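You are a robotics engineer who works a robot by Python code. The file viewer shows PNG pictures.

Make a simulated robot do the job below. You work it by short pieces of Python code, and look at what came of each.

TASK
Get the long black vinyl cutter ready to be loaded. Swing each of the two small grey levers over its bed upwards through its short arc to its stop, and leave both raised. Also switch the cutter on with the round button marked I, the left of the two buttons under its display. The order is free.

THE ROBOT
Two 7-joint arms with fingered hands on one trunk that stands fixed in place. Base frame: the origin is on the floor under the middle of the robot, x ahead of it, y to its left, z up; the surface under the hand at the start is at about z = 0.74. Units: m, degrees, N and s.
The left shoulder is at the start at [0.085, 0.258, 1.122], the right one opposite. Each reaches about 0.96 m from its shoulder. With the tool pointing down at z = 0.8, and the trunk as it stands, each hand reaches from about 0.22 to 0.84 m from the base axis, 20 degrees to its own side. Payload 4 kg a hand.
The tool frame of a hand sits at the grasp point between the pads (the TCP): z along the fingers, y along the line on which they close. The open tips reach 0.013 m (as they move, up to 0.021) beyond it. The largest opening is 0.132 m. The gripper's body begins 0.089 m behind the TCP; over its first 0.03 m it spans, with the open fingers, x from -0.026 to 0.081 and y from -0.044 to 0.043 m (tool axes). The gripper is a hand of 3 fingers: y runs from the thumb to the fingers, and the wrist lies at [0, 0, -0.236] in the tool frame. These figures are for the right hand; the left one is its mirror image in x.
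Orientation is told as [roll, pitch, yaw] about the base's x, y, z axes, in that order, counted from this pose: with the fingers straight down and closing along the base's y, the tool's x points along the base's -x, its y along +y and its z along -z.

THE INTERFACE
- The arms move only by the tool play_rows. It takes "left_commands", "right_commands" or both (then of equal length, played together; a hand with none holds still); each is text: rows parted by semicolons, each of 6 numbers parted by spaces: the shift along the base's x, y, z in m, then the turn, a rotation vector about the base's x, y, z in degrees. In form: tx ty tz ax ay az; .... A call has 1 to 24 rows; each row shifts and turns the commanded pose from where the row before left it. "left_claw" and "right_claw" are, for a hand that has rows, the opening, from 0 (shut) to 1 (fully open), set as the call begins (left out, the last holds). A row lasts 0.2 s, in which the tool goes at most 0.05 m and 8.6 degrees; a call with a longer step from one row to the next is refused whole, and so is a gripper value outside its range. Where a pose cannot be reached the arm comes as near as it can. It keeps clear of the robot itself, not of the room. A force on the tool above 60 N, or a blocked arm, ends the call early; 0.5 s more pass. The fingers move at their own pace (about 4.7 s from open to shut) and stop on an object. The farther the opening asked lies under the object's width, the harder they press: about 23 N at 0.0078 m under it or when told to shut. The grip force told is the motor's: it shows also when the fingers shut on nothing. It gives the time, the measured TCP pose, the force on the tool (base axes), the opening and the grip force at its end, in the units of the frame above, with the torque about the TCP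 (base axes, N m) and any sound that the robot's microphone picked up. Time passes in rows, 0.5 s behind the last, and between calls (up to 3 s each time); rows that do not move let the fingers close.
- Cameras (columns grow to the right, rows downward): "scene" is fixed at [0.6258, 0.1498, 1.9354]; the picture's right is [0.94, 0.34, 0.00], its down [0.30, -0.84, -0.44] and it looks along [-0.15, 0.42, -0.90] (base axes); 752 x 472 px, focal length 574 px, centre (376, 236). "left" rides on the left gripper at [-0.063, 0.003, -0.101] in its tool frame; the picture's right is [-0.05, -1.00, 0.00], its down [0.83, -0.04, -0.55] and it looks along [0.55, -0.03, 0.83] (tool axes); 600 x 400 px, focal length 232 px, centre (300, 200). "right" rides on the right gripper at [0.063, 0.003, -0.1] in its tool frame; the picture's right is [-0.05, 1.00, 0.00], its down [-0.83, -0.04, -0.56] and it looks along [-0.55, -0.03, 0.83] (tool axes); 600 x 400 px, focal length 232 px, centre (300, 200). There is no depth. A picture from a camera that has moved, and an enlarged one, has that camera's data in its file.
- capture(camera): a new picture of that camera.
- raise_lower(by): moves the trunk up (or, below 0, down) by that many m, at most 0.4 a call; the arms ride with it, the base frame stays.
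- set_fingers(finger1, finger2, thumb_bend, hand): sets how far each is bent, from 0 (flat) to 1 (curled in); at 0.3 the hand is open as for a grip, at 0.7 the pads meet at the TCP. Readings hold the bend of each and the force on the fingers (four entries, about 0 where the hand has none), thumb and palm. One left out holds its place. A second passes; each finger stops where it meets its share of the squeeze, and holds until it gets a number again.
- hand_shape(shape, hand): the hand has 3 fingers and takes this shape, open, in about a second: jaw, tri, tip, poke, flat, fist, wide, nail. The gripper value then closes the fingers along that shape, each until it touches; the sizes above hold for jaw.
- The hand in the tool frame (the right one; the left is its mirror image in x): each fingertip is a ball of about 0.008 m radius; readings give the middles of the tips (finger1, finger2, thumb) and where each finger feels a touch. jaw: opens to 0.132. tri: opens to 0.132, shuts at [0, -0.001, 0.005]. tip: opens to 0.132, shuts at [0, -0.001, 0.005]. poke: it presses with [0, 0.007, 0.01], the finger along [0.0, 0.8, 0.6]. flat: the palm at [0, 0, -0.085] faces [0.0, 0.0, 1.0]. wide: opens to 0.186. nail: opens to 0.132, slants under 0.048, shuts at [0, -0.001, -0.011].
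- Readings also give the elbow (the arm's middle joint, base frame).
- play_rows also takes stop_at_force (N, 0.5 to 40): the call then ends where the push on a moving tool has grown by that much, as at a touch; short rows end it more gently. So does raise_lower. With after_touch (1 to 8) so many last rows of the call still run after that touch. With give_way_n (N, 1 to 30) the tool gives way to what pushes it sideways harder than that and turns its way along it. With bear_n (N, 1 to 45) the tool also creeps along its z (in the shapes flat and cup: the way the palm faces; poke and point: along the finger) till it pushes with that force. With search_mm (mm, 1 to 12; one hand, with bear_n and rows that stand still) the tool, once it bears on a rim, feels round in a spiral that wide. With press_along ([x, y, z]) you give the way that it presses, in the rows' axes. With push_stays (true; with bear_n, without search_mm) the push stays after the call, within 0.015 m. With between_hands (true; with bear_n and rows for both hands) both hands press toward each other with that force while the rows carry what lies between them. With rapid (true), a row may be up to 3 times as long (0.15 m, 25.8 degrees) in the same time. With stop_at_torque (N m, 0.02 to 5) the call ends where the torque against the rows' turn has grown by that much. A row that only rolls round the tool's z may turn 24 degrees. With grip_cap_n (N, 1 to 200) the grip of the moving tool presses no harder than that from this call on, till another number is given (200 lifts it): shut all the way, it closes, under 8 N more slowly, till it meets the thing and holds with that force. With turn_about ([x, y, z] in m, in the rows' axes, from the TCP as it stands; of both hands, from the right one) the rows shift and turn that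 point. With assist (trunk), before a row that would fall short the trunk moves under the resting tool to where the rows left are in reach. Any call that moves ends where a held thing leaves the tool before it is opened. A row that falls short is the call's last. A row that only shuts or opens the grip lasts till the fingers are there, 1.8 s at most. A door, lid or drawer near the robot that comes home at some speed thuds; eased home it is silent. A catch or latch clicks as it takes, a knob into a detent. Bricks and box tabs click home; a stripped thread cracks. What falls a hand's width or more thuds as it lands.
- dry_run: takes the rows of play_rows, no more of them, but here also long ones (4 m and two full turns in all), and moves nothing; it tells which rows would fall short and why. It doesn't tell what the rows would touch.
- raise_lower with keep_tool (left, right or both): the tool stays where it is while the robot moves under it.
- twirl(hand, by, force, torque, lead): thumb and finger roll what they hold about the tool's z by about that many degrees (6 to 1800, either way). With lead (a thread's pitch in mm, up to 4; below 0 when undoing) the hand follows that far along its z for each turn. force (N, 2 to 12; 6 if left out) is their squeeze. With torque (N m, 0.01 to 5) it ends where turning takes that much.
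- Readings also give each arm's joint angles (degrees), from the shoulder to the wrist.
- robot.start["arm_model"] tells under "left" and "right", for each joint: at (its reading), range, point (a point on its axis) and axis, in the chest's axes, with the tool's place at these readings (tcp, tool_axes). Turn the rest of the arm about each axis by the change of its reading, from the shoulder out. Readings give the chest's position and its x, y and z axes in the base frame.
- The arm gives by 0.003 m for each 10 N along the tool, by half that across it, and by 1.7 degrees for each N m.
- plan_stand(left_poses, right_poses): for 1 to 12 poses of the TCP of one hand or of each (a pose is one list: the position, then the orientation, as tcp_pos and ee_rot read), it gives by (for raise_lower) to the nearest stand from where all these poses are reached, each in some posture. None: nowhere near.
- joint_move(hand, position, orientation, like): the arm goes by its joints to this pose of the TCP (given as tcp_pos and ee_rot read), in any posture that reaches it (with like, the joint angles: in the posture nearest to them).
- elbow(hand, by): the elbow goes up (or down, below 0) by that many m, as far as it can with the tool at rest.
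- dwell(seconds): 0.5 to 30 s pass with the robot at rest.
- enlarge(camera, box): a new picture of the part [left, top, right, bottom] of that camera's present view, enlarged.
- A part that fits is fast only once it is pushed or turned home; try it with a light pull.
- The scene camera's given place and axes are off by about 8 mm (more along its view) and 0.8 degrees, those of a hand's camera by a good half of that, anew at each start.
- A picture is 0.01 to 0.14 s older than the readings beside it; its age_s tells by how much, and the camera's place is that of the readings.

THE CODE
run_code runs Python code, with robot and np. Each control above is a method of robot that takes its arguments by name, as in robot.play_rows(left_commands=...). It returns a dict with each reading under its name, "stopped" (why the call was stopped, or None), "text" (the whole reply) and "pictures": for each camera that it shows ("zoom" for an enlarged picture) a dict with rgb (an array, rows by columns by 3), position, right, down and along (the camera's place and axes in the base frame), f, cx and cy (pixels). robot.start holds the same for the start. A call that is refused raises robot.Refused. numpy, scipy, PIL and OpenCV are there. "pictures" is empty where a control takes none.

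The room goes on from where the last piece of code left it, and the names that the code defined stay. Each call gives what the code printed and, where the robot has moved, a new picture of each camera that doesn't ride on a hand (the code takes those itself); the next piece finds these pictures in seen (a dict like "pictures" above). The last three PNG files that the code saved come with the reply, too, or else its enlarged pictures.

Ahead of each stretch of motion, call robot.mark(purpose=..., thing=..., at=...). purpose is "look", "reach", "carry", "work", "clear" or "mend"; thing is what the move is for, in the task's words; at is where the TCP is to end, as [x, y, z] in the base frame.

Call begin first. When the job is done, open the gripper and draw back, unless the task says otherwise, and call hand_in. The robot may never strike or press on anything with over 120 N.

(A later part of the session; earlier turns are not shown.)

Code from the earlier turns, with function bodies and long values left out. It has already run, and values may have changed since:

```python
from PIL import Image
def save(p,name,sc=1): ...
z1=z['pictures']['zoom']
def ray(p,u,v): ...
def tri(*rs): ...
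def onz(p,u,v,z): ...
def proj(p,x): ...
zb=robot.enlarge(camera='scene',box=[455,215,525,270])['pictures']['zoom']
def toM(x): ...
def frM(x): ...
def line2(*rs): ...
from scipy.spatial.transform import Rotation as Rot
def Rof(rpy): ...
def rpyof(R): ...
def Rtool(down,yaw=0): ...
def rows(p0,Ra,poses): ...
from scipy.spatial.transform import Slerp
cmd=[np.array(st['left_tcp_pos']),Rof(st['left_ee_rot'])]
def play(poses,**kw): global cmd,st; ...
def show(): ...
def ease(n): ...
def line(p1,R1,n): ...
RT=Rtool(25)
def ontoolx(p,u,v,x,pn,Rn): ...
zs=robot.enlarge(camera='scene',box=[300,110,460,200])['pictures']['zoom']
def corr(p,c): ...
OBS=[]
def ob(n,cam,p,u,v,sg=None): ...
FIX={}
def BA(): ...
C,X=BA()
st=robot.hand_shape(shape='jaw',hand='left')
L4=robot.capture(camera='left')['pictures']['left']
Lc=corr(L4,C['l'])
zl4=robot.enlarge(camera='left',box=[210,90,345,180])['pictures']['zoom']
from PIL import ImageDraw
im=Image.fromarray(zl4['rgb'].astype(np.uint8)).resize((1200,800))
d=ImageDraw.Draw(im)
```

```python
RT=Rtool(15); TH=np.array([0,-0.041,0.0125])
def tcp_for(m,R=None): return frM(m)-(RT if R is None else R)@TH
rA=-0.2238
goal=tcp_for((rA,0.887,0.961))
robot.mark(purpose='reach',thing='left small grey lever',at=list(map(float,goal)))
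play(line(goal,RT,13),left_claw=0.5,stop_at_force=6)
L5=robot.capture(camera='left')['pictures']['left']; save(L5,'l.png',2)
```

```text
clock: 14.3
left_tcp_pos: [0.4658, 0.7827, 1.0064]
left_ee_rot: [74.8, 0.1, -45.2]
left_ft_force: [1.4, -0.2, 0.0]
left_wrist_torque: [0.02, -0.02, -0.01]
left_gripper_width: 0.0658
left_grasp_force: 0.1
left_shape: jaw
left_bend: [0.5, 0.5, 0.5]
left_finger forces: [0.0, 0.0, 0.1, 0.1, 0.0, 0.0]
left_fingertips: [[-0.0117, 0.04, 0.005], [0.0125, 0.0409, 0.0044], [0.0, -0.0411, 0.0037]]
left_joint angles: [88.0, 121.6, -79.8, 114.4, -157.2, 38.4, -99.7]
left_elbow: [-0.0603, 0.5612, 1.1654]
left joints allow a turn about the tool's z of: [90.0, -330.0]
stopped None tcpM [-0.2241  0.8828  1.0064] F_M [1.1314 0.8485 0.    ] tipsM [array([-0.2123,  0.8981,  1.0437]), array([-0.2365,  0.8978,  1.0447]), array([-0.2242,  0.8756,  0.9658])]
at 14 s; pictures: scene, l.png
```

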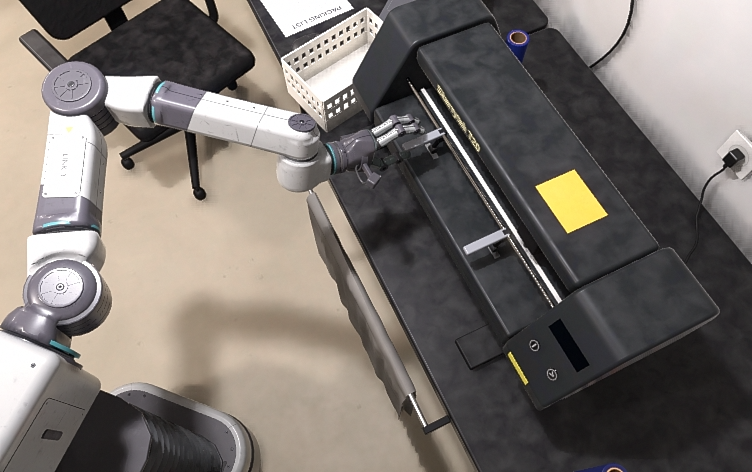

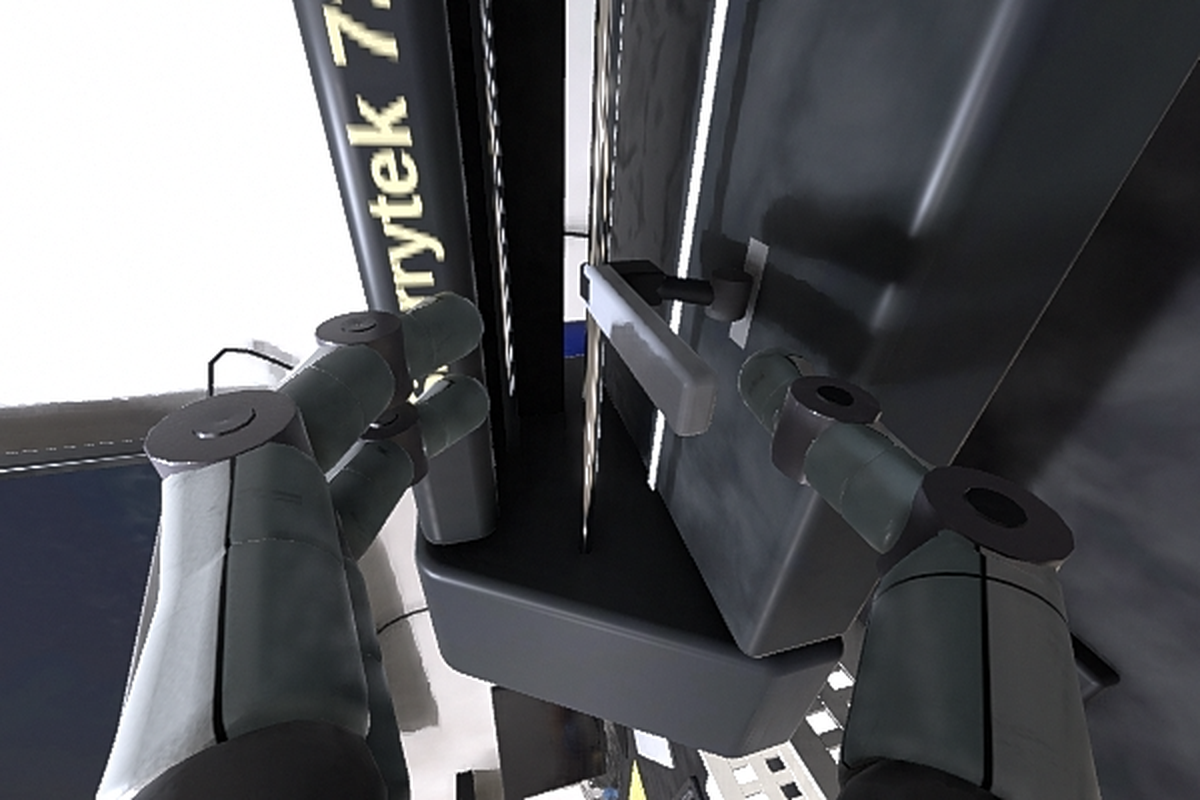

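```python
TH=np.array([0,-0.041,0.004]); PIV=(0.954,0.991)
def arc(r,phi,rad=0.070): 
    a=np.radians(phi); return (r,PIV[0]-rad*np.cos(a),PIV[1]+rad*np.sin(a))
cmd[0]=np.array(st['left_tcp_pos'])
robot.mark(purpose='work',thing='left small grey lever',at=list(map(float,tcp_for(arc(rA,30)))))
play([(tcp_for(arc(rA,p)),RT) for p in np.arange(-18,55,4)],stop_at_force=8)
L6=robot.capture(camera='left')['pictures']['left']; save(L6,'l.png',2)
zs6=robot.enlarge(camera='scene',box=[340,90,480,190])['pictures']['zoom']; save(zs6,'zs.png',1)
```

```text
clock: 18.4
left_tcp_pos: [0.4794, 0.7959, 1.0686]
left_ee_rot: [74.4, 0.1, -45.2]
left_ft_force: [-3.6, -3.5, -6.5]
left_wrist_torque: [-0.13, 0.13, -0.01]
left_gripper_width: 0.069
left_grasp_force: 0.1
left_shape: jaw
left_bend: [0.5, 0.5, 0.48]
left_finger forces: [0.0, 0.0, 0.0, 0.0, 8.5, 0.1]
left_fingertips: [[-0.0117, 0.04, 0.005], [0.0125, 0.0409, 0.0044], [0.0008, -0.0448, 0.0037]]
left_touch: [-, -, [-0.0008, -0.0387, 0.0064]]
left_joint angles: [83.4, 121.0, -68.7, 108.7, -142.3, 37.8, -112.4]
left_elbow: [-0.0526, 0.5639, 1.1847]
left joints allow a turn about the tool's z of: [120.0, -330.0]
stopped in row 17 (left hand): the force on the tool changed by as much as was asked; the commanded pose now lies on the row's line, as far along as the tool got
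stopped stopped in row 17 (left hand): the force on the tool changed by as much as was asked; the commanded pose now lies on the row's line, as far along as the tool got tcpM [-0.2238  0.9018  1.0686] F_M [-0.0707 -5.0205 -6.5   ] tipsM [array([-0.212 ,  0.9173,  1.1058]), array([-0.2362,  0.9171,  1.1068]), array([-0.2247,  0.8933,  1.0245])]
at 18 s; pictures: scene, l.png, zs.png
```

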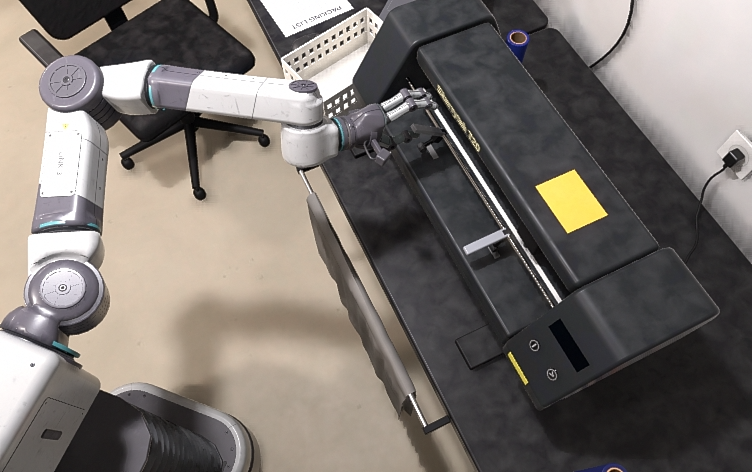

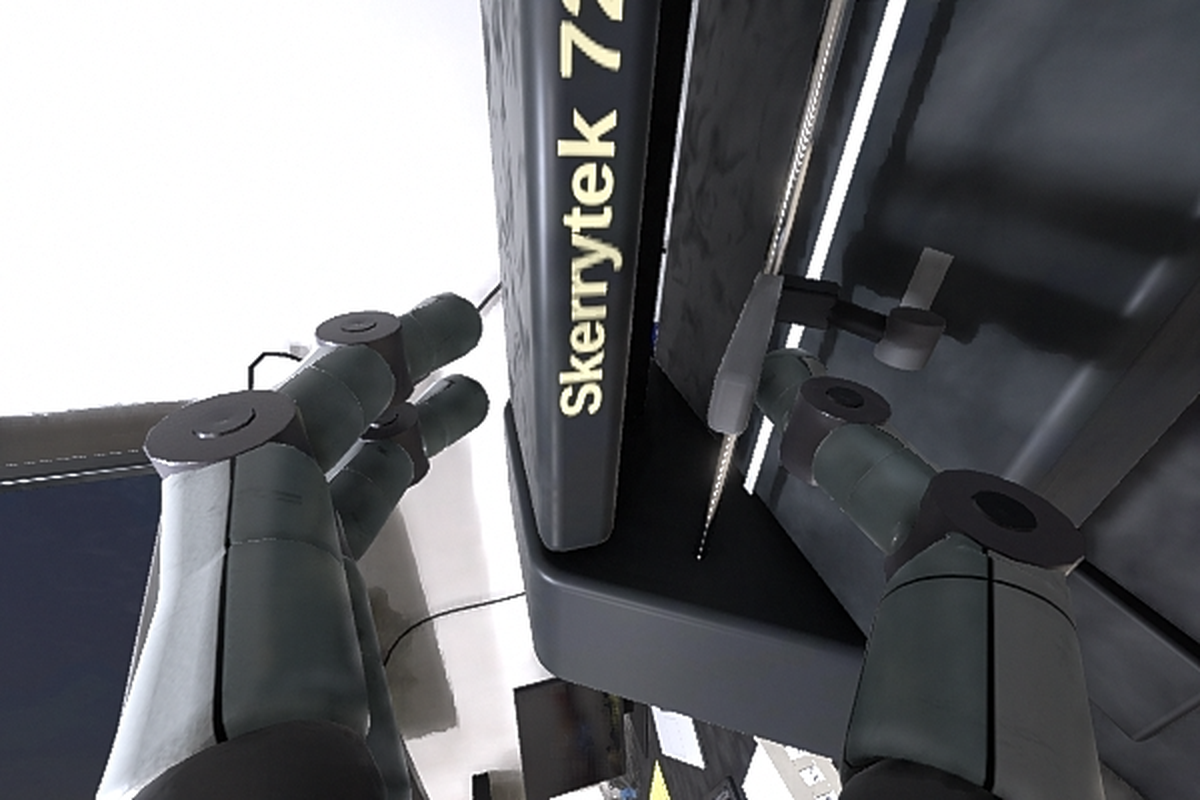

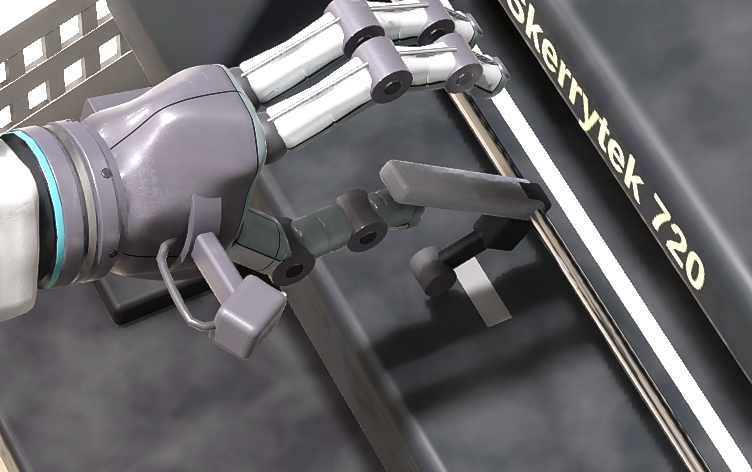

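```python
import cv2
a0=robot.enlarge(camera='scene',box=[395,115,465,165])['pictures']['zoom']
play([(tcp_for(arc(rA,p)),RT) for p in (35,37,39,41)],stop_at_force=4)
a1=robot.enlarge(camera='scene',box=[395,115,465,165])['pictures']['zoom']
Image.fromarray(np.vstack([a0['rgb'],a1['rgb']]).astype(np.uint8)).save('cmp.png')
def shift(a,b,box):
    x0,y0,x1,y1=box
    g=lambda p:cv2.GaussianBlur(cv2.cvtColor(p['rgb'].astype(np.uint8),cv2.COLOR_RGB2GRAY),(0,0),1)
    r=cv2.matchTemplate(g(b),g(a)[y0:y1,x0:x1],cv2.TM_CCOEFF_NORMED);_,m,_,l=cv2.minMaxLoc(r);return l[0]-x0,l[1]-y0,m
print(shift(a0,a1,(200,60,330,130)),shift(a0,a1,(250,240,360,360)))
```

```text
clock: 19.5
left_tcp_pos: [0.4784, 0.7946, 1.0656]
left_ee_rot: [74.8, 0.0, -45.0]
left_ft_force: [-3.2, -2.8, -9.1]
left_wrist_torque: [-0.11, 0.07, 0.03]
left_gripper_width: 0.0652
left_grasp_force: 0.0
left_shape: jaw
left_bend: [0.5, 0.5, 0.5]
left_finger forces: [0.1, 0.1, 0.0, 0.0, 9.5, 0.0]
left_fingertips: [[-0.0117, 0.04, 0.005], [0.0125, 0.0409, 0.0044], [0.0002, -0.0422, 0.0043]]
left_touch: [-, -, [-0.0002, -0.0364, 0.0069]]
left_joint angles: [83.7, 121.1, -69.3, 109.5, -143.8, 37.9, -111.0]
left_elbow: [-0.0549, 0.5657, 1.181]
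left joints allow a turn about the tool's z of: [120.0, -330.0]
stopped in row 3 (left hand): the force on the tool changed by as much as was asked; the commanded pose now lies on the row's line, as far along as the tool got
stopped stopped in row 3 (left hand): the force on the tool changed by as much as was asked; the commanded pose now lies on the row's line, as far along as the tool got tcpM [-0.2236  0.9001  1.0656] F_M [-0.2828 -4.2426 -9.1   ] tipsM [array([-0.2119,  0.9155,  1.1029]), array([-0.2361,  0.9151,  1.1039]), array([-0.2238,  0.8932,  1.0237])]
(0, 0, 0.99465411901474) (0, 0, 0.999819815158844)
at 20 s; pictures: scene, cmp.png
```

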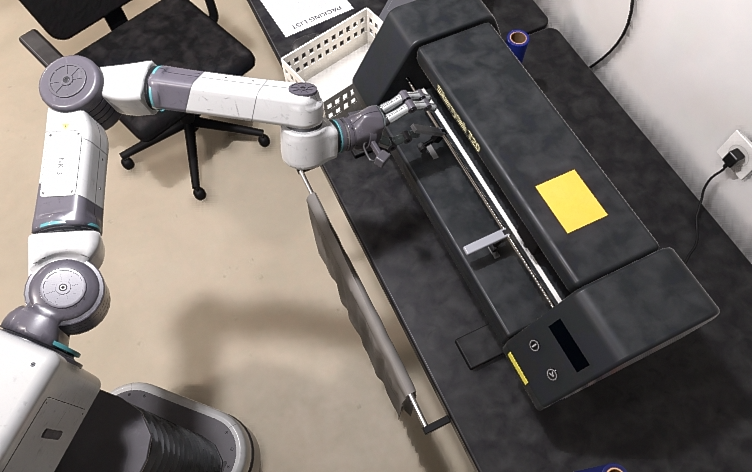

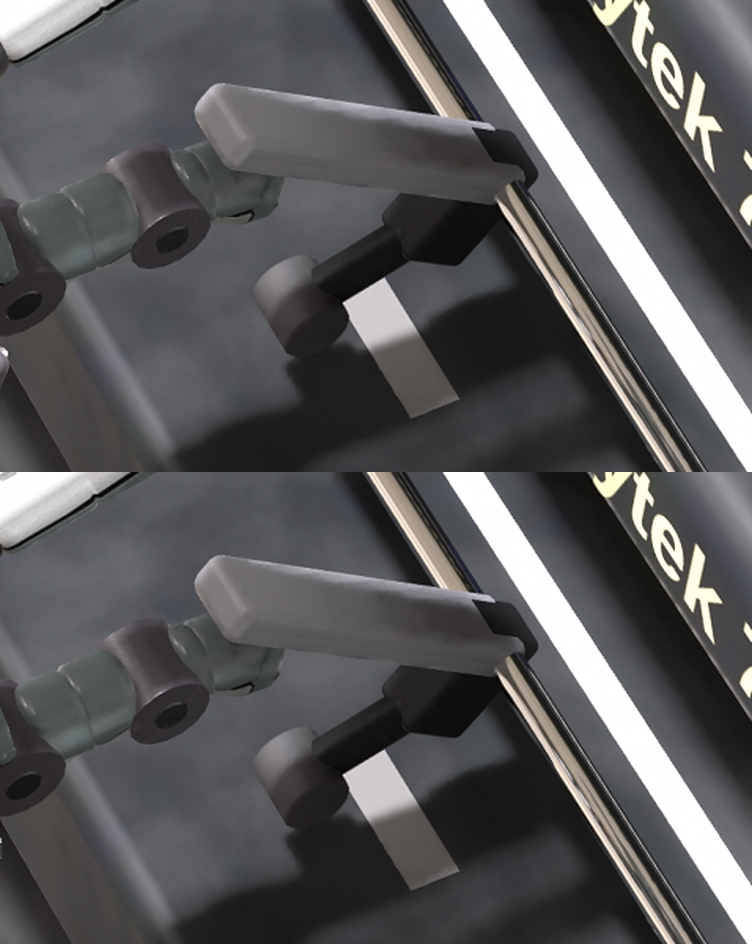

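```python
from scipy.interpolate import PchipInterpolator
def curve(pts,n,R1=None):
    Pp=np.array([cmd[0]]+list(pts)); s=np.r_[0,np.cumsum(np.linalg.norm(np.diff(Pp,axis=0),axis=1))]; f=PchipInterpolator(s/s[-1],Pp)
    t=np.arange(1,n+1)/n; t=0.85*(3*t*t-2*t**3)+0.15*t
    sl=Slerp([0,1],Rot.from_matrix([cmd[1],RT if R1 is None else R1]))
    return [(f(min(x,1)),sl(min(x,1)).as_matrix()) for x in t]
rB=0.023
goal=tcp_for((rB,0.881,0.960))
robot.mark(purpose='reach',thing='right small grey lever',at=list(map(float,goal)))
ps=curve([tcp_for(m) for m in [(rA+0.003,0.865,1.012),(rA+0.05,0.838,1.0),(rB-0.05,0.836,0.968),(rB-0.005,0.856,0.961)]]+[goal],14)
play(ps)
L7=robot.capture(camera='left')['pictures']['left']; save(L7,'l.png',2)
a2=robot.enlarge(camera='scene',box=[395,115,465,165])['pictures']['zoom']; save(a2,'a2.png')
print(shift(a1,a2,(200,60,330,130)),shift(a1,a2,(250,240,360,360)))
zl7=robot.enlarge(camera='left',box=[260,110,425,220])['pictures']['zoom']; save(zl7,'zl.png',2)
```

```text
clock: 24.9
left_tcp_pos: [0.6447, 0.6102, 1.0051]
left_ee_rot: [75.8, -0.1, -45.0]
left_ft_force: [1.5, 0.7, -0.1]
left_wrist_torque: [-0.02, 0.0, 0.0]
left_gripper_width: 0.0648
left_grasp_force: 0.1
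left_shape: jaw
left_bend: [0.5, 0.5, 0.5]
left_finger forces: [0.0, 0.0, 0.0, 0.0, 0.1, 0.1]
left_fingertips: [[-0.0117, 0.04, 0.005], [0.0125, 0.0409, 0.0044], [0.0002, -0.0422, 0.0043]]
left_joint angles: [-9.6, 107.3, 14.9, 111.5, -158.2, 68.3, -80.4]
left_elbow: [0.1574, 0.5803, 1.2111]
left joints allow a turn about the tool's z of: [120.0, -260.0]
stopped None tcpM [0.0244 0.8873 1.0051] F_M [ 0.5657  1.5556 -0.1   ] tipsM [array([0.036 , 0.902 , 1.0427]), array([0.0118, 0.9016, 1.0436]), array([0.0243, 0.8812, 0.9631])]
(1, 1, 0.8045368194580078) (1, 0, 0.9598294496536255)
at 25 s; pictures: scene, l.png, a2.png, zl.png
```

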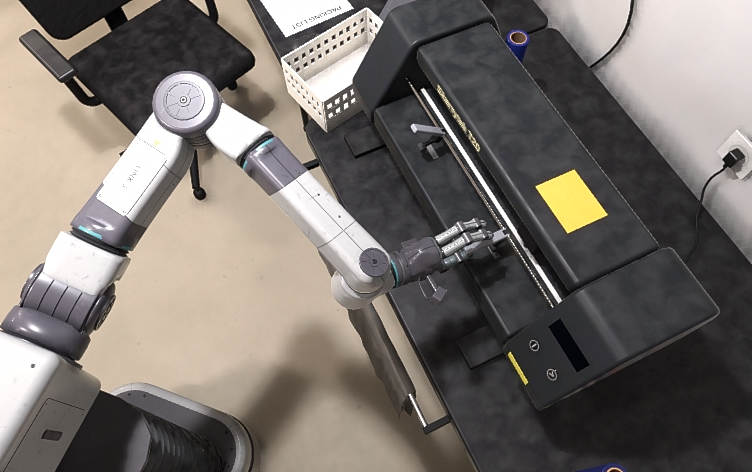

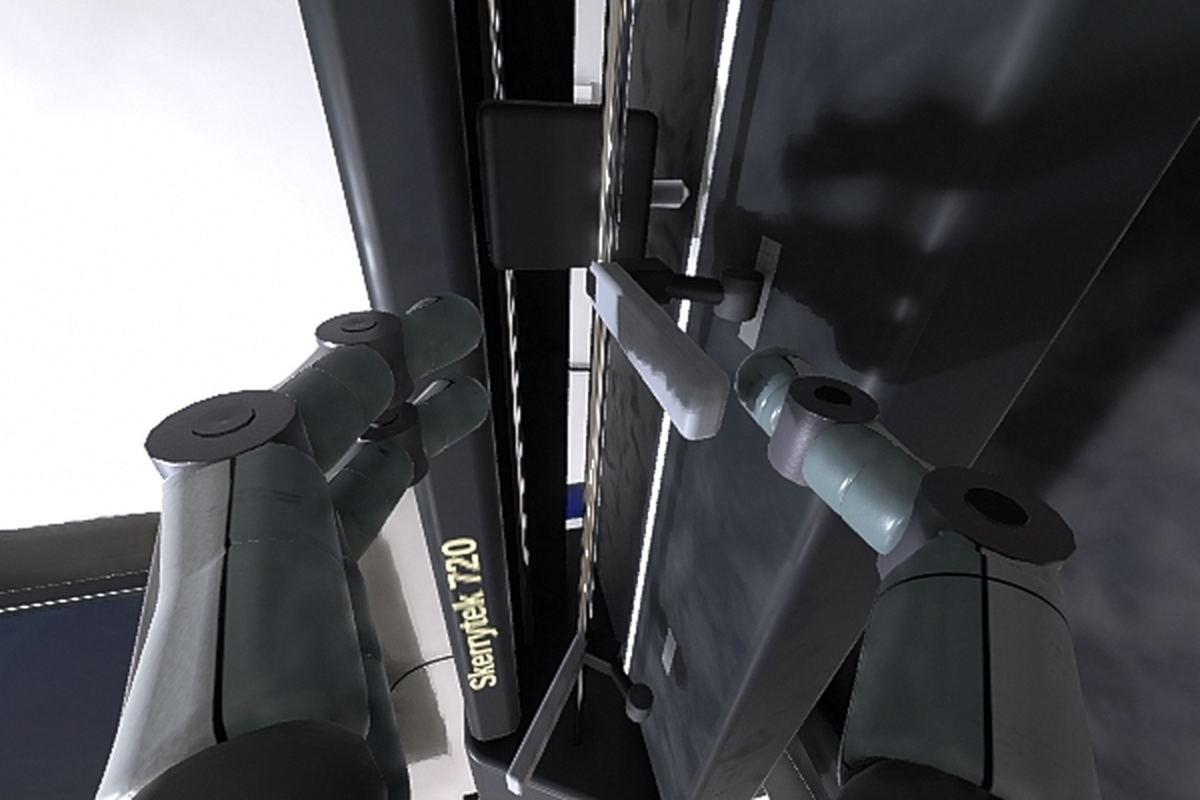

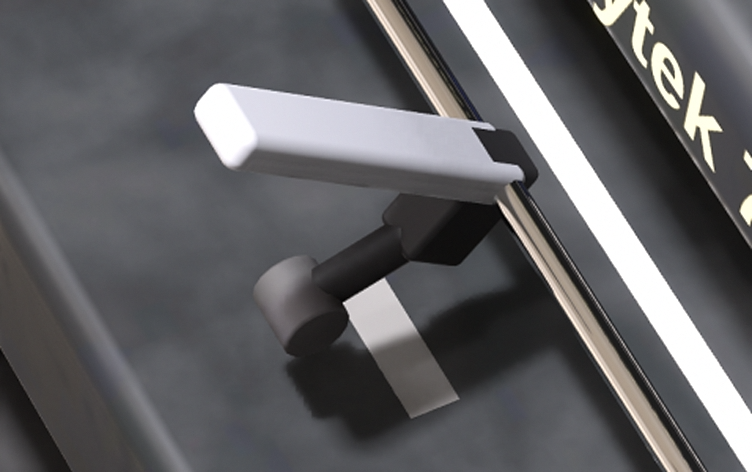

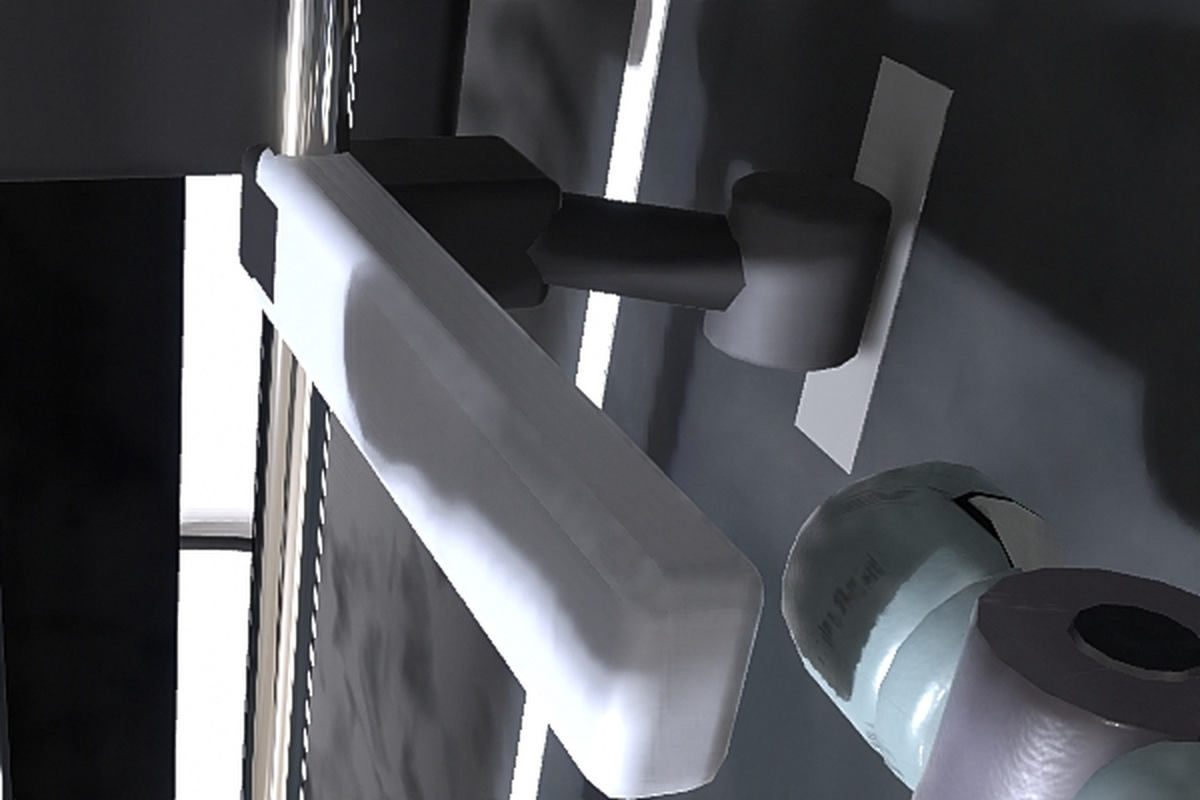

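```python
for n,a,b in [('hLF',(712,546),(850,473)),('hRF',(836,752),(953,91)),('hRB',(930,709),(883,57)),('mL',(956,273),(273,303)),('mR',(1003,348),(277,210))]:
    ob(n,'s',zb,a[0]/2,a[1]/2); ob(n,'l',zl7,b[0]/2,b[1]/2)
for n,b in [('gLF',(882,514)),('gLB',(833,474)),('gRF',(909,122)),('gRB',(855,98))]: ob(n,'l',zl4,b[0]/2,b[1]/2)
C,X=BA()
rB=float(toM((X['mL']+X['mR'])/2)[0]); print('rB',rB)
assert abs(rB-0.0243)<0.005
robot.mark(purpose='work',thing='right small grey lever',at=list(map(float,tcp_for(arc(rB,32)))))
play([(tcp_for(arc(rB-0.001,p)),RT) for p in np.arange(-20,50,4)],stop_at_force=8)
L8=robot.capture(camera='left')['pictures']['left']; save(L8,'l.png',2)
b0=robot.enlarge(camera='scene',box=[455,210,530,265])['pictures']['zoom']; save(b0,'zs.png',1)
```

```text
cost 130.16847232910092 39
[[ 0.0021  0.0134 -0.0024 -0.0002 -0.0083  0.0194]
 [-0.0025  0.0012  0.0024  0.0164  0.0004 -0.0034]
 [-0.0018 -0.002  -0.0015  0.0035 -0.0025  0.0047]]
Atip [-0.2232  0.8696  0.9909] [0.0011 0.0016 0.0011]
btn [0.2237 0.8888 0.9677] [0.0025 0.0035 0.006 ]
dBL [0.2119 0.9135 1.0074] [0.0024 0.0036 0.0057]
dTL [0.2126 0.9279 1.0321] [0.0024 0.0037 0.0055]
dTR [0.2961 0.9255 1.0337] [0.0031 0.0036 0.0055]
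fDIP [-0.2258  0.7911  1.0118] [0.0008 0.0014 0.001 ]
fPIP [-0.2258  0.7767  1.0416] [0.0008 0.0012 0.001 ]
gLB [-0.2415  0.9411  0.9374] [0.001  0.0018 0.0015]
gLF [-0.2418  0.929   0.9375] [0.001  0.0017 0.0014]
gRB [-0.2022  0.9402  0.938 ] [0.001  0.0016 0.0013]
gRF [-0.2024  0.9287  0.9379] [0.001  0.0016 0.0013]
hLF [0.0164 0.9212 0.9443] [0.0011 0.0026 0.0019]
hRB [0.049  0.9342 0.9427] [0.0014 0.0025 0.0019]
hRF [0.0491 0.9222 0.943 ] [0.0014 0.0025 0.002 ]
mL [0.0239 0.942  0.9971] [0.001  0.0022 0.001 ]
mR [0.0334 0.9415 0.9973] [0.0011 0.0022 0.001 ]
nL [-0.227   0.9463  0.9959] [0.001  0.0015 0.0013]
nR [-0.2173  0.9461  0.9957] [0.001  0.0015 0.0012]
tPIP [-0.2346  0.7503  0.9677] [0.0009 0.0024 0.0025]
rB 0.02865490095711136
clock: 29.0
left_tcp_pos: [0.6556, 0.6167, 1.0709]
left_ee_rot: [74.9, -0.1, -45.1]
left_ft_force: [-3.4, -2.7, -6.1]
left_wrist_torque: [-0.15, 0.09, -0.03]
left_gripper_width: 0.069
left_grasp_force: 0.1
left_shape: jaw
left_bend: [0.5, 0.5, 0.48]
left_finger forces: [0.0, 0.1, 0.0, 0.0, 7.7, 0.0]
left_fingertips: [[-0.0117, 0.04, 0.005], [0.0125, 0.0409, 0.0044], [0.0001, -0.045, 0.0041]]
left_touch: [-, -, [-0.0006, -0.0387, 0.0067]]
left_joint angles: [-1.7, 109.7, 14.6, 107.9, -148.8, 65.9, -89.0]
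left_elbow: [0.1436, 0.5785, 1.2327]
left joints allow a turn about the tool's z of: [110.0, -270.0]
stopped in row 16 (left hand): the force on the tool changed by as much as was asked; the commanded pose now lies on the row's line, as far along as the tool got
stopped stopped in row 16 (left hand): the force on the tool changed by as much as was asked; the commanded pose now lies on the row's line, as far along as the tool got tcpM [0.0275 0.8997 1.0709] F_M [-0.495  -4.3134 -6.1   ] tipsM [array([0.0392, 0.9149, 1.1082]), array([0.015 , 0.9146, 1.1092]), array([0.0275, 0.8919, 1.0264])]
at 29 s; pictures: scene, l.png, zs.png
```

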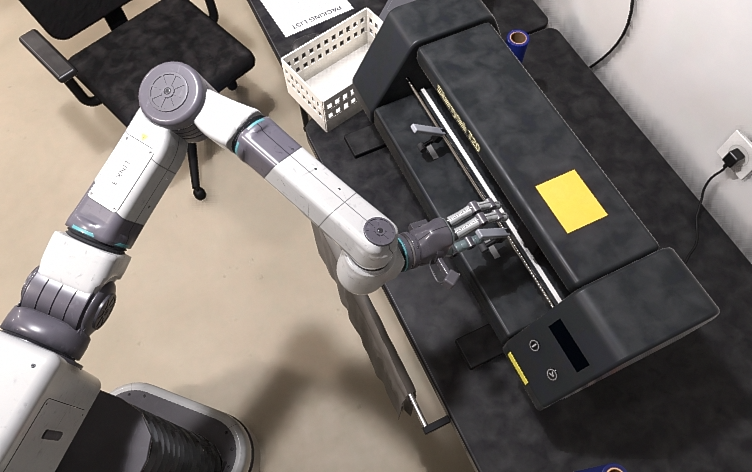

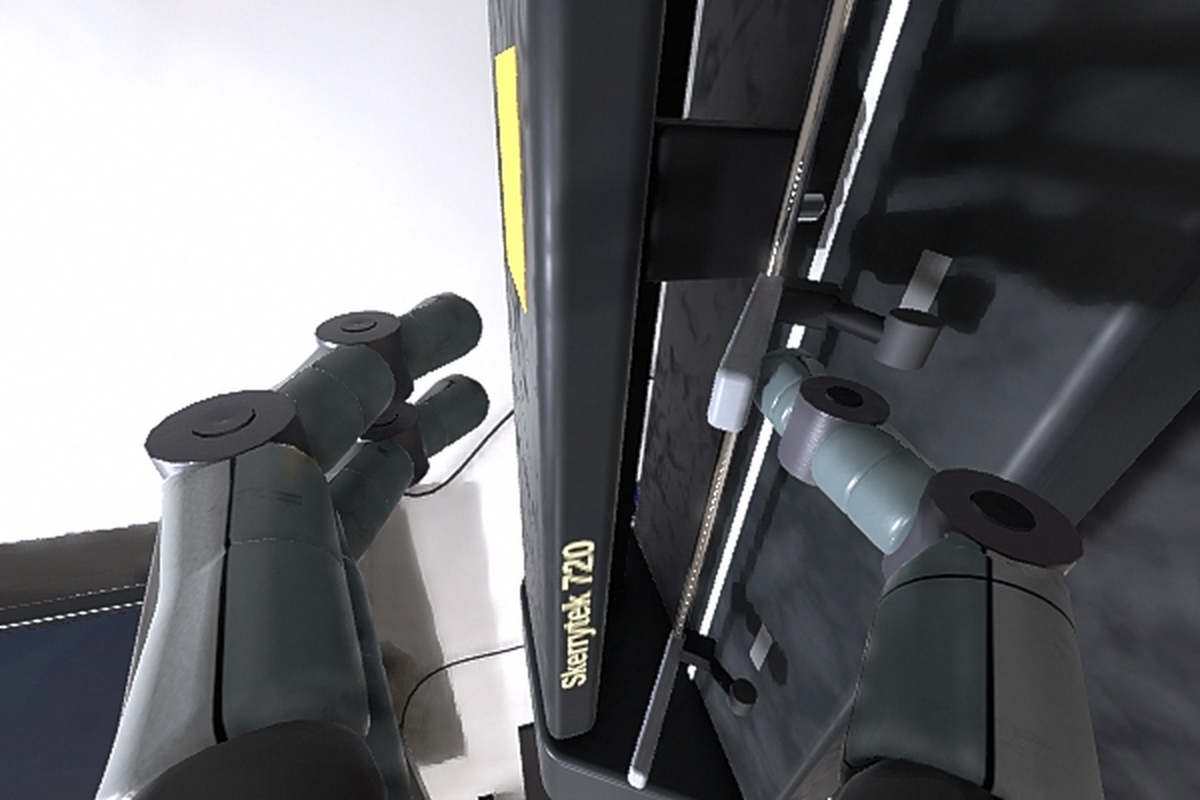

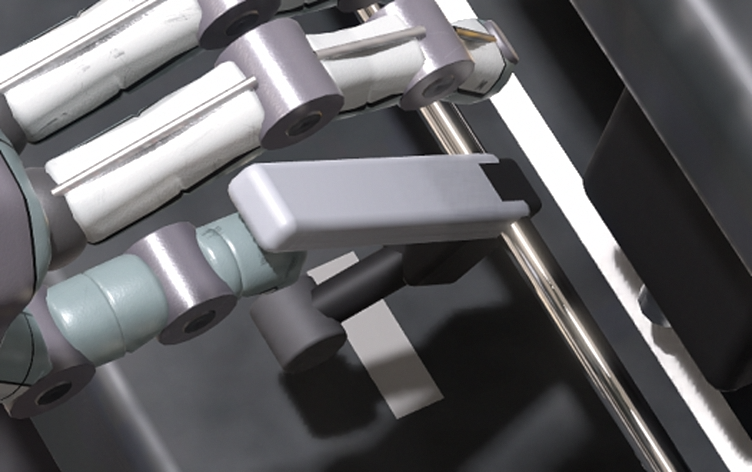

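```python
OBS[:]=[o for o in OBS if o[0]!='hLF']
C,X=BA()
nM=np.array([0,-0.875,0.484]); nrm=frM(nM)
TH=np.array([0,-0.075,0.004])
btn=X['btn']
pre=btn+nrm*0.038-RT@TH
robot.mark(purpose='reach',thing='round button marked I',at=list(map(float,pre)))
ps=curve([frM((0.031,0.872,1.061)),frM((0.08,0.85,1.058)),frM((0.18,0.856,1.062)),pre],14)
print(robot.dry_run(left_commands=rows(cmd[0],cmd[1],ps))['text'])
play(ps,left_claw=1.0)
L9=robot.capture(camera='left')['pictures']['left']; save(L9,'l.png',2)
b1=robot.enlarge(camera='scene',box=[455,210,530,265])['pictures']['zoom']; save(b1,'b1.png',1)
zs9=robot.enlarge(camera='scene',box=[470,290,610,390])['pictures']['zoom']; save(zs9,'zs.png',2)
```

```text
cost 12.624898599825437 38
[[ 0.0022  0.0059 -0.0126 -0.0077 -0.0048 -0.0036]
 [-0.0024  0.0001  0.0017  0.0017 -0.0019 -0.001 ]
 [-0.0014 -0.0023 -0.0013 -0.0002 -0.0053  0.004 ]]
Atip [-0.2245  0.8709  0.9909] [0.0011 0.0017 0.0011]
btn [0.2238 0.9043 0.9588] [0.0027 0.0038 0.0063]
dBL [0.2111 0.9289 0.9998] [0.0026 0.0039 0.0059]
dTL [0.2114 0.9435 1.0251] [0.0026 0.004  0.0057]
dTR [0.2968 0.9433 1.0261] [0.0033 0.0039 0.0057]
fDIP [-0.2256  0.7912  1.012 ] [0.0008 0.0014 0.001 ]
fPIP [-0.2254  0.7766  1.0421] [0.0008 0.0013 0.001 ]
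gLB [-0.2445  0.9433  0.9366] [0.001  0.0018 0.0015]
gLF [-0.2446  0.9311  0.9366] [0.001  0.0018 0.0014]
gRB [-0.2048  0.9435  0.9367] [0.001  0.0017 0.0014]
gRF [-0.2048  0.9318  0.9365] [0.001  0.0016 0.0013]
hRB [0.0448 0.9465 0.9343] [0.0015 0.0028 0.0021]
hRF [0.0447 0.9345 0.9339] [0.0015 0.0028 0.0022]
mL [0.0197 0.9509 0.9948] [0.0011 0.0024 0.0011]
mR [0.0295 0.9509 0.9949] [0.0011 0.0024 0.0011]
nL [-0.2295  0.9482  0.9962] [0.001  0.0015 0.0013]
nR [-0.2198  0.9483  0.996 ] [0.001  0.0015 0.0013]
tPIP [-0.2333  0.7498  0.9681] [0.0009 0.0024 0.0025]
every row is in reach
left fingertips at the last pose, as now bent (base frame): [[0.804, 0.471, 1.09], [0.787, 0.488, 1.091], [0.78, 0.465, 1.008]]
clock: 32.2
left_tcp_pos: [0.7856, 0.4691, 1.0537]
left_ee_rot: [75.7, 0.0, -44.9]
left_ft_force: [0.3, -0.1, 0.3]
left_wrist_torque: [0.01, -0.02, 0.03]
left_gripper_width: 0.1317
left_grasp_force: 0.1
left_shape: jaw
left_bend: [0.3, 0.3, 0.3]
left_finger forces: [0.0, 0.1, 0.0, 0.0, 0.1, 0.0]
left_fingertips: [[-0.012, 0.0745, 0.0051], [0.012, 0.0747, 0.0051], [0.0001, -0.0755, 0.0035]]
left_joint angles: [-39.6, 138.8, 43.4, 87.5, -140.8, 72.6, -76.7]
left_elbow: [0.3162, 0.4669, 1.2689]
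left joints allow a turn about the tool's z of: [100.0, -260.0]
stopped None tcpM [0.2238 0.8872 1.0537] F_M [0.2828 0.1414 0.3   ] tipsM [array([0.2358, 0.9106, 1.1246]), array([0.2118, 0.9106, 1.1248]), array([0.2237, 0.8719, 0.9797])]
at 32 s; pictures: scene, l.png, b1.png, zs.png
```

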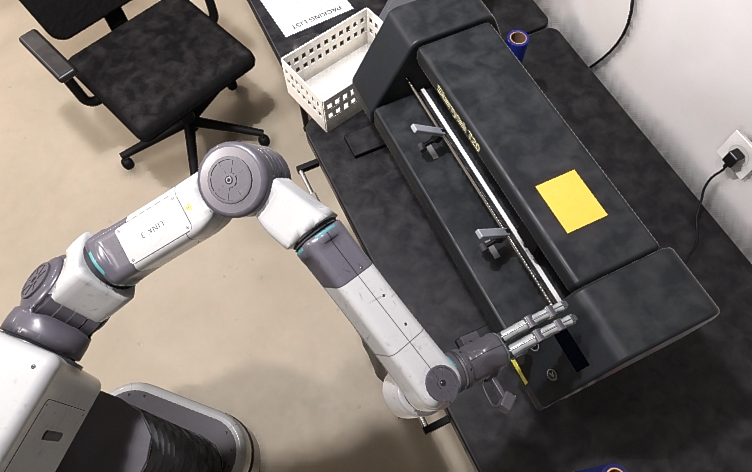

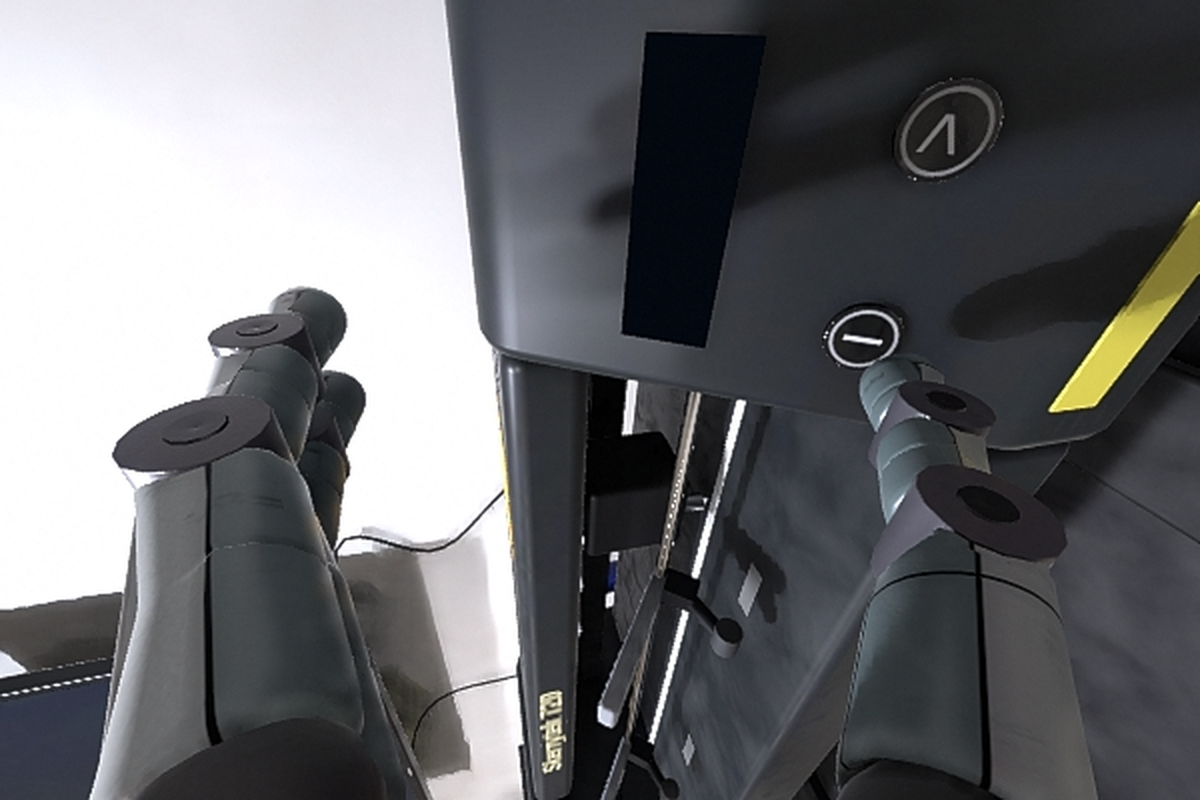

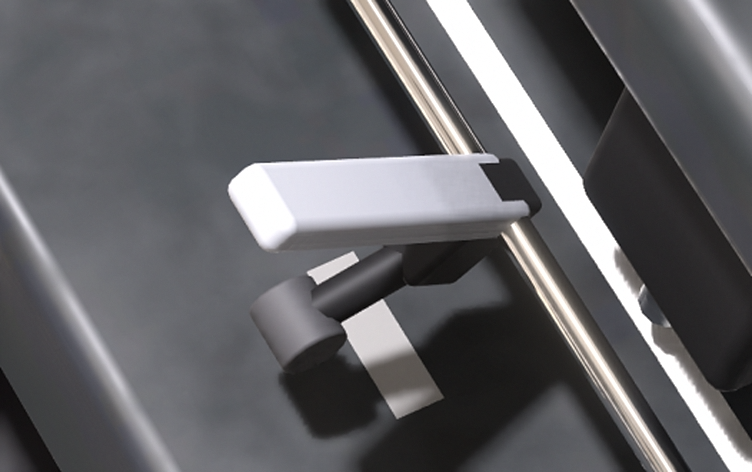

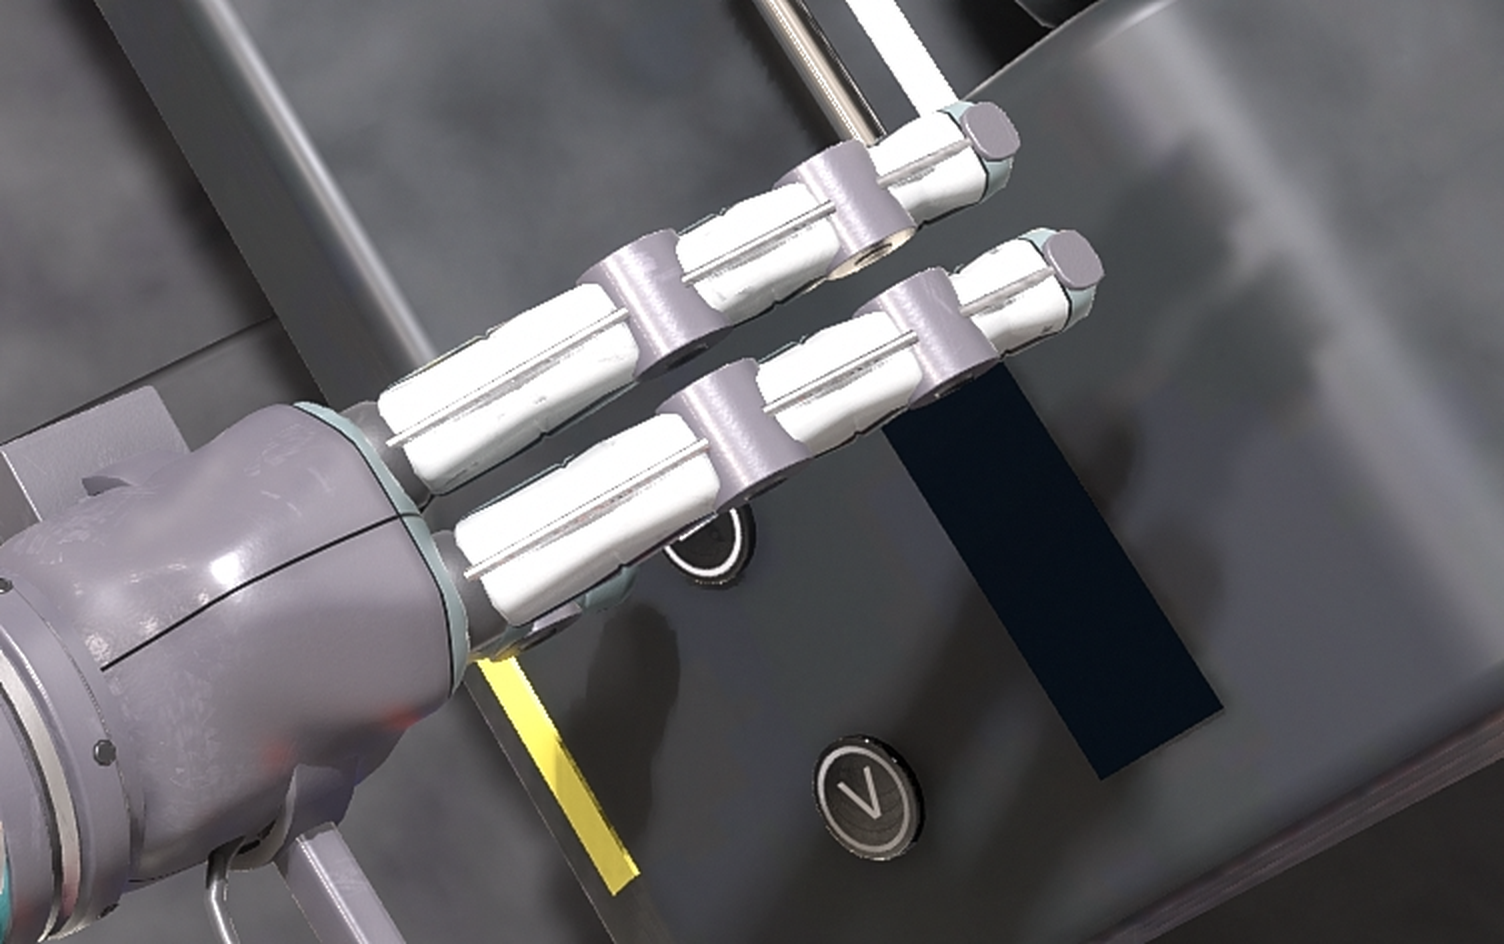

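```python
for n,b in [('btn',(862.5,339)),('dBL',(707,347)),('dTL',(622,333)),('dTR',(646,32))]: ob(n,'l',L9,b[0]/2,b[1]/2)
ob('dBR','l',L9,766/2,37/2); ob('dBR','s',zs9,1101/2,779/2)
ob('V','l',L9,947/2,131/2); ob('V','s',zs9,865/2,797/2)
p9=np.array(st['left_tcp_pos']);R9=Rof(st['left_ee_rot'])
for i,(u,v) in {0:(1050,279),1:(964,152)}.items():
    FIX['n%d'%i]=p9+R9@np.array(st['left_fingertips'][i]); ob('n%d'%i,'s',zs9,u/2,v/2,0.0015)
C,X=BA()
n_=np.cross(X['dTR']+X['dBR']-X['dTL']-X['dBL'],X['dTL']+X['dTR']-X['dBL']-X['dBR']);n_/=np.linalg.norm(n_);print(toM(n_),(X['btn']-X['dBL'])@n_)
th=p9+R9@np.array(st['left_fingertips'][2]); print(toM(th-X['btn']), 2*proj(corr(L9,C['l']),th))
print(robot.dry_run(left_commands=rows(cmd[0],cmd[1],[(cmd[0]-nrm*0.045,RT)]))['text'])
```

```text
cost 19.902612934330026 52
[[ 0.0002  0.0079 -0.0111 -0.0059 -0.004   0.003 ]
 [-0.0023  0.0004  0.0017  0.0054 -0.001   0.0008]
 [-0.0022 -0.0025 -0.0019 -0.0046  0.      0.0093]]
Atip [-0.2242  0.8708  0.9907] [0.0011 0.0016 0.0011]
V [0.2809 0.8974 0.9691] [0.0012 0.0015 0.002 ]
btn [0.2253 0.8968 0.9697] [0.0008 0.0014 0.0014]
dBL [0.2128 0.9217 1.0087] [0.0008 0.0012 0.0011]
dBR [0.2978 0.9209 1.0095] [0.001  0.0012 0.0011]
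dTL [0.2134 0.9356 1.0349] [0.0007 0.0012 0.001 ]
dTR [0.2978 0.9349 1.0357] [0.0009 0.0011 0.0009]
fDIP [-0.2256  0.7912  1.0118] [0.0008 0.0013 0.001 ]
fPIP [-0.2255  0.7766  1.0419] [0.0007 0.0011 0.0009]
gLB [-0.2439  0.9432  0.9362] [0.0009 0.0017 0.0014]
gLF [-0.244   0.931   0.9363] [0.0009 0.0016 0.0014]
gRB [-0.2042  0.943   0.9364] [0.001  0.0015 0.0013]
gRF [-0.2043  0.9314  0.9363] [0.001  0.0014 0.0013]
hRB [0.0458 0.9435 0.9359] [0.0009 0.0015 0.0014]
hRF [0.0458 0.9314 0.9357] [0.0009 0.0015 0.0014]
mL [0.0209 0.9486 0.9951] [0.0007 0.0012 0.001 ]
mR [0.0306 0.9485 0.9952] [0.0008 0.0012 0.001 ]
nL [-0.2288  0.948   0.9958] [0.0009 0.0014 0.0012]
nR [-0.2191  0.948   0.9955] [0.0009 0.0013 0.0012]
tPIP [-0.2338  0.7499  0.9678] [0.0009 0.0024 0.0024]
[-0.0125 -0.882   0.4711] 0.003427693267239544
[-0.0016 -0.0249  0.01  ] [895.3587 388.4711]
every row is in reach
left fingertips at the last pose, as now bent (base frame): [[0.838, 0.505, 1.101], [0.821, 0.522, 1.101], [0.803, 0.487, 0.957]]
at 32 s; pictures: scene
```

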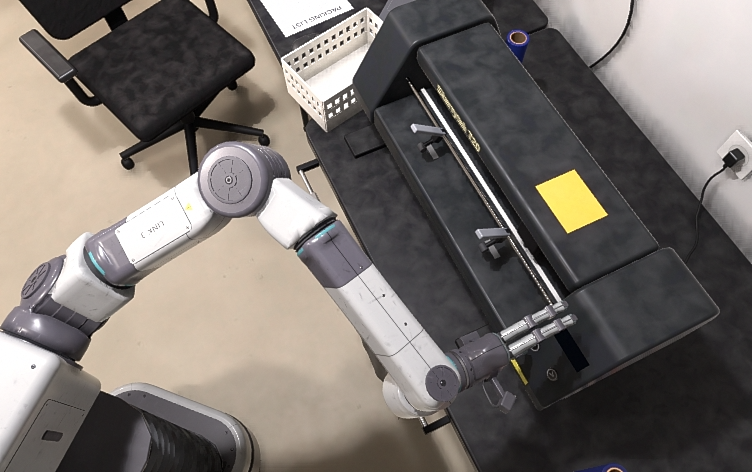

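```python
nrm=frM((0,-0.882,0.471)); btn=X['btn']
off=cmd[0]-th
pts=[btn+nrm*d+off for d in (0.023,0.019,0.015,0.012,0.009,0.007,0.005,0.003,0.001,-0.001)]
robot.mark(purpose='work',thing='round button marked I',at=list(map(float,btn+nrm*0.005+off)))
play([(p,RT) for p in pts],stop_at_force=7)
L10=robot.capture(camera='left')['pictures']['left']; save(L10,'l.png',2)
```

```text
clock: 34.6
left_tcp_pos: [0.7988, 0.4803, 1.0461]
left_ee_rot: [75.2, 0.0, -44.9]
left_ft_force: [-2.7, -2.9, 1.8]
left_wrist_torque: [-0.19, 0.2, 0.01]
left_gripper_width: 0.1317
left_grasp_force: 0.1
left_shape: jaw
left_bend: [0.3, 0.3, 0.3]
left_finger forces: [0.0, 0.0, 0.0, 0.0, 3.5, 0.1]
left_fingertips: [[-0.012, 0.0745, 0.0051], [0.012, 0.0747, 0.0051], [0.0001, -0.0755, 0.0035]]
left_touch: [-, -, [-0.0003, -0.0821, 0.0107]]
left_joint angles: [-41.3, 139.5, 43.1, 83.5, -140.3, 69.5, -77.6]
left_elbow: [0.3188, 0.4607, 1.261]
left joints allow a turn about the tool's z of: [100.0, -260.0]
heard: click
stopped in row 9 (left hand): the force on the tool changed by as much as was asked; the commanded pose now lies on the row's line, as far along as the tool got
stopped stopped in row 9 (left hand): the force on the tool changed by as much as was asked; the commanded pose now lies on the row's line, as far along as the tool got tcpM [0.2252 0.9045 1.0461] F_M [ 0.1414 -3.9598  1.8   ] tipsM [array([0.2372, 0.9284, 1.1168]), array([0.2132, 0.9285, 1.117 ]), array([0.2251, 0.8886, 0.9722])]
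at 35 s; pictures: scene, l.png
```

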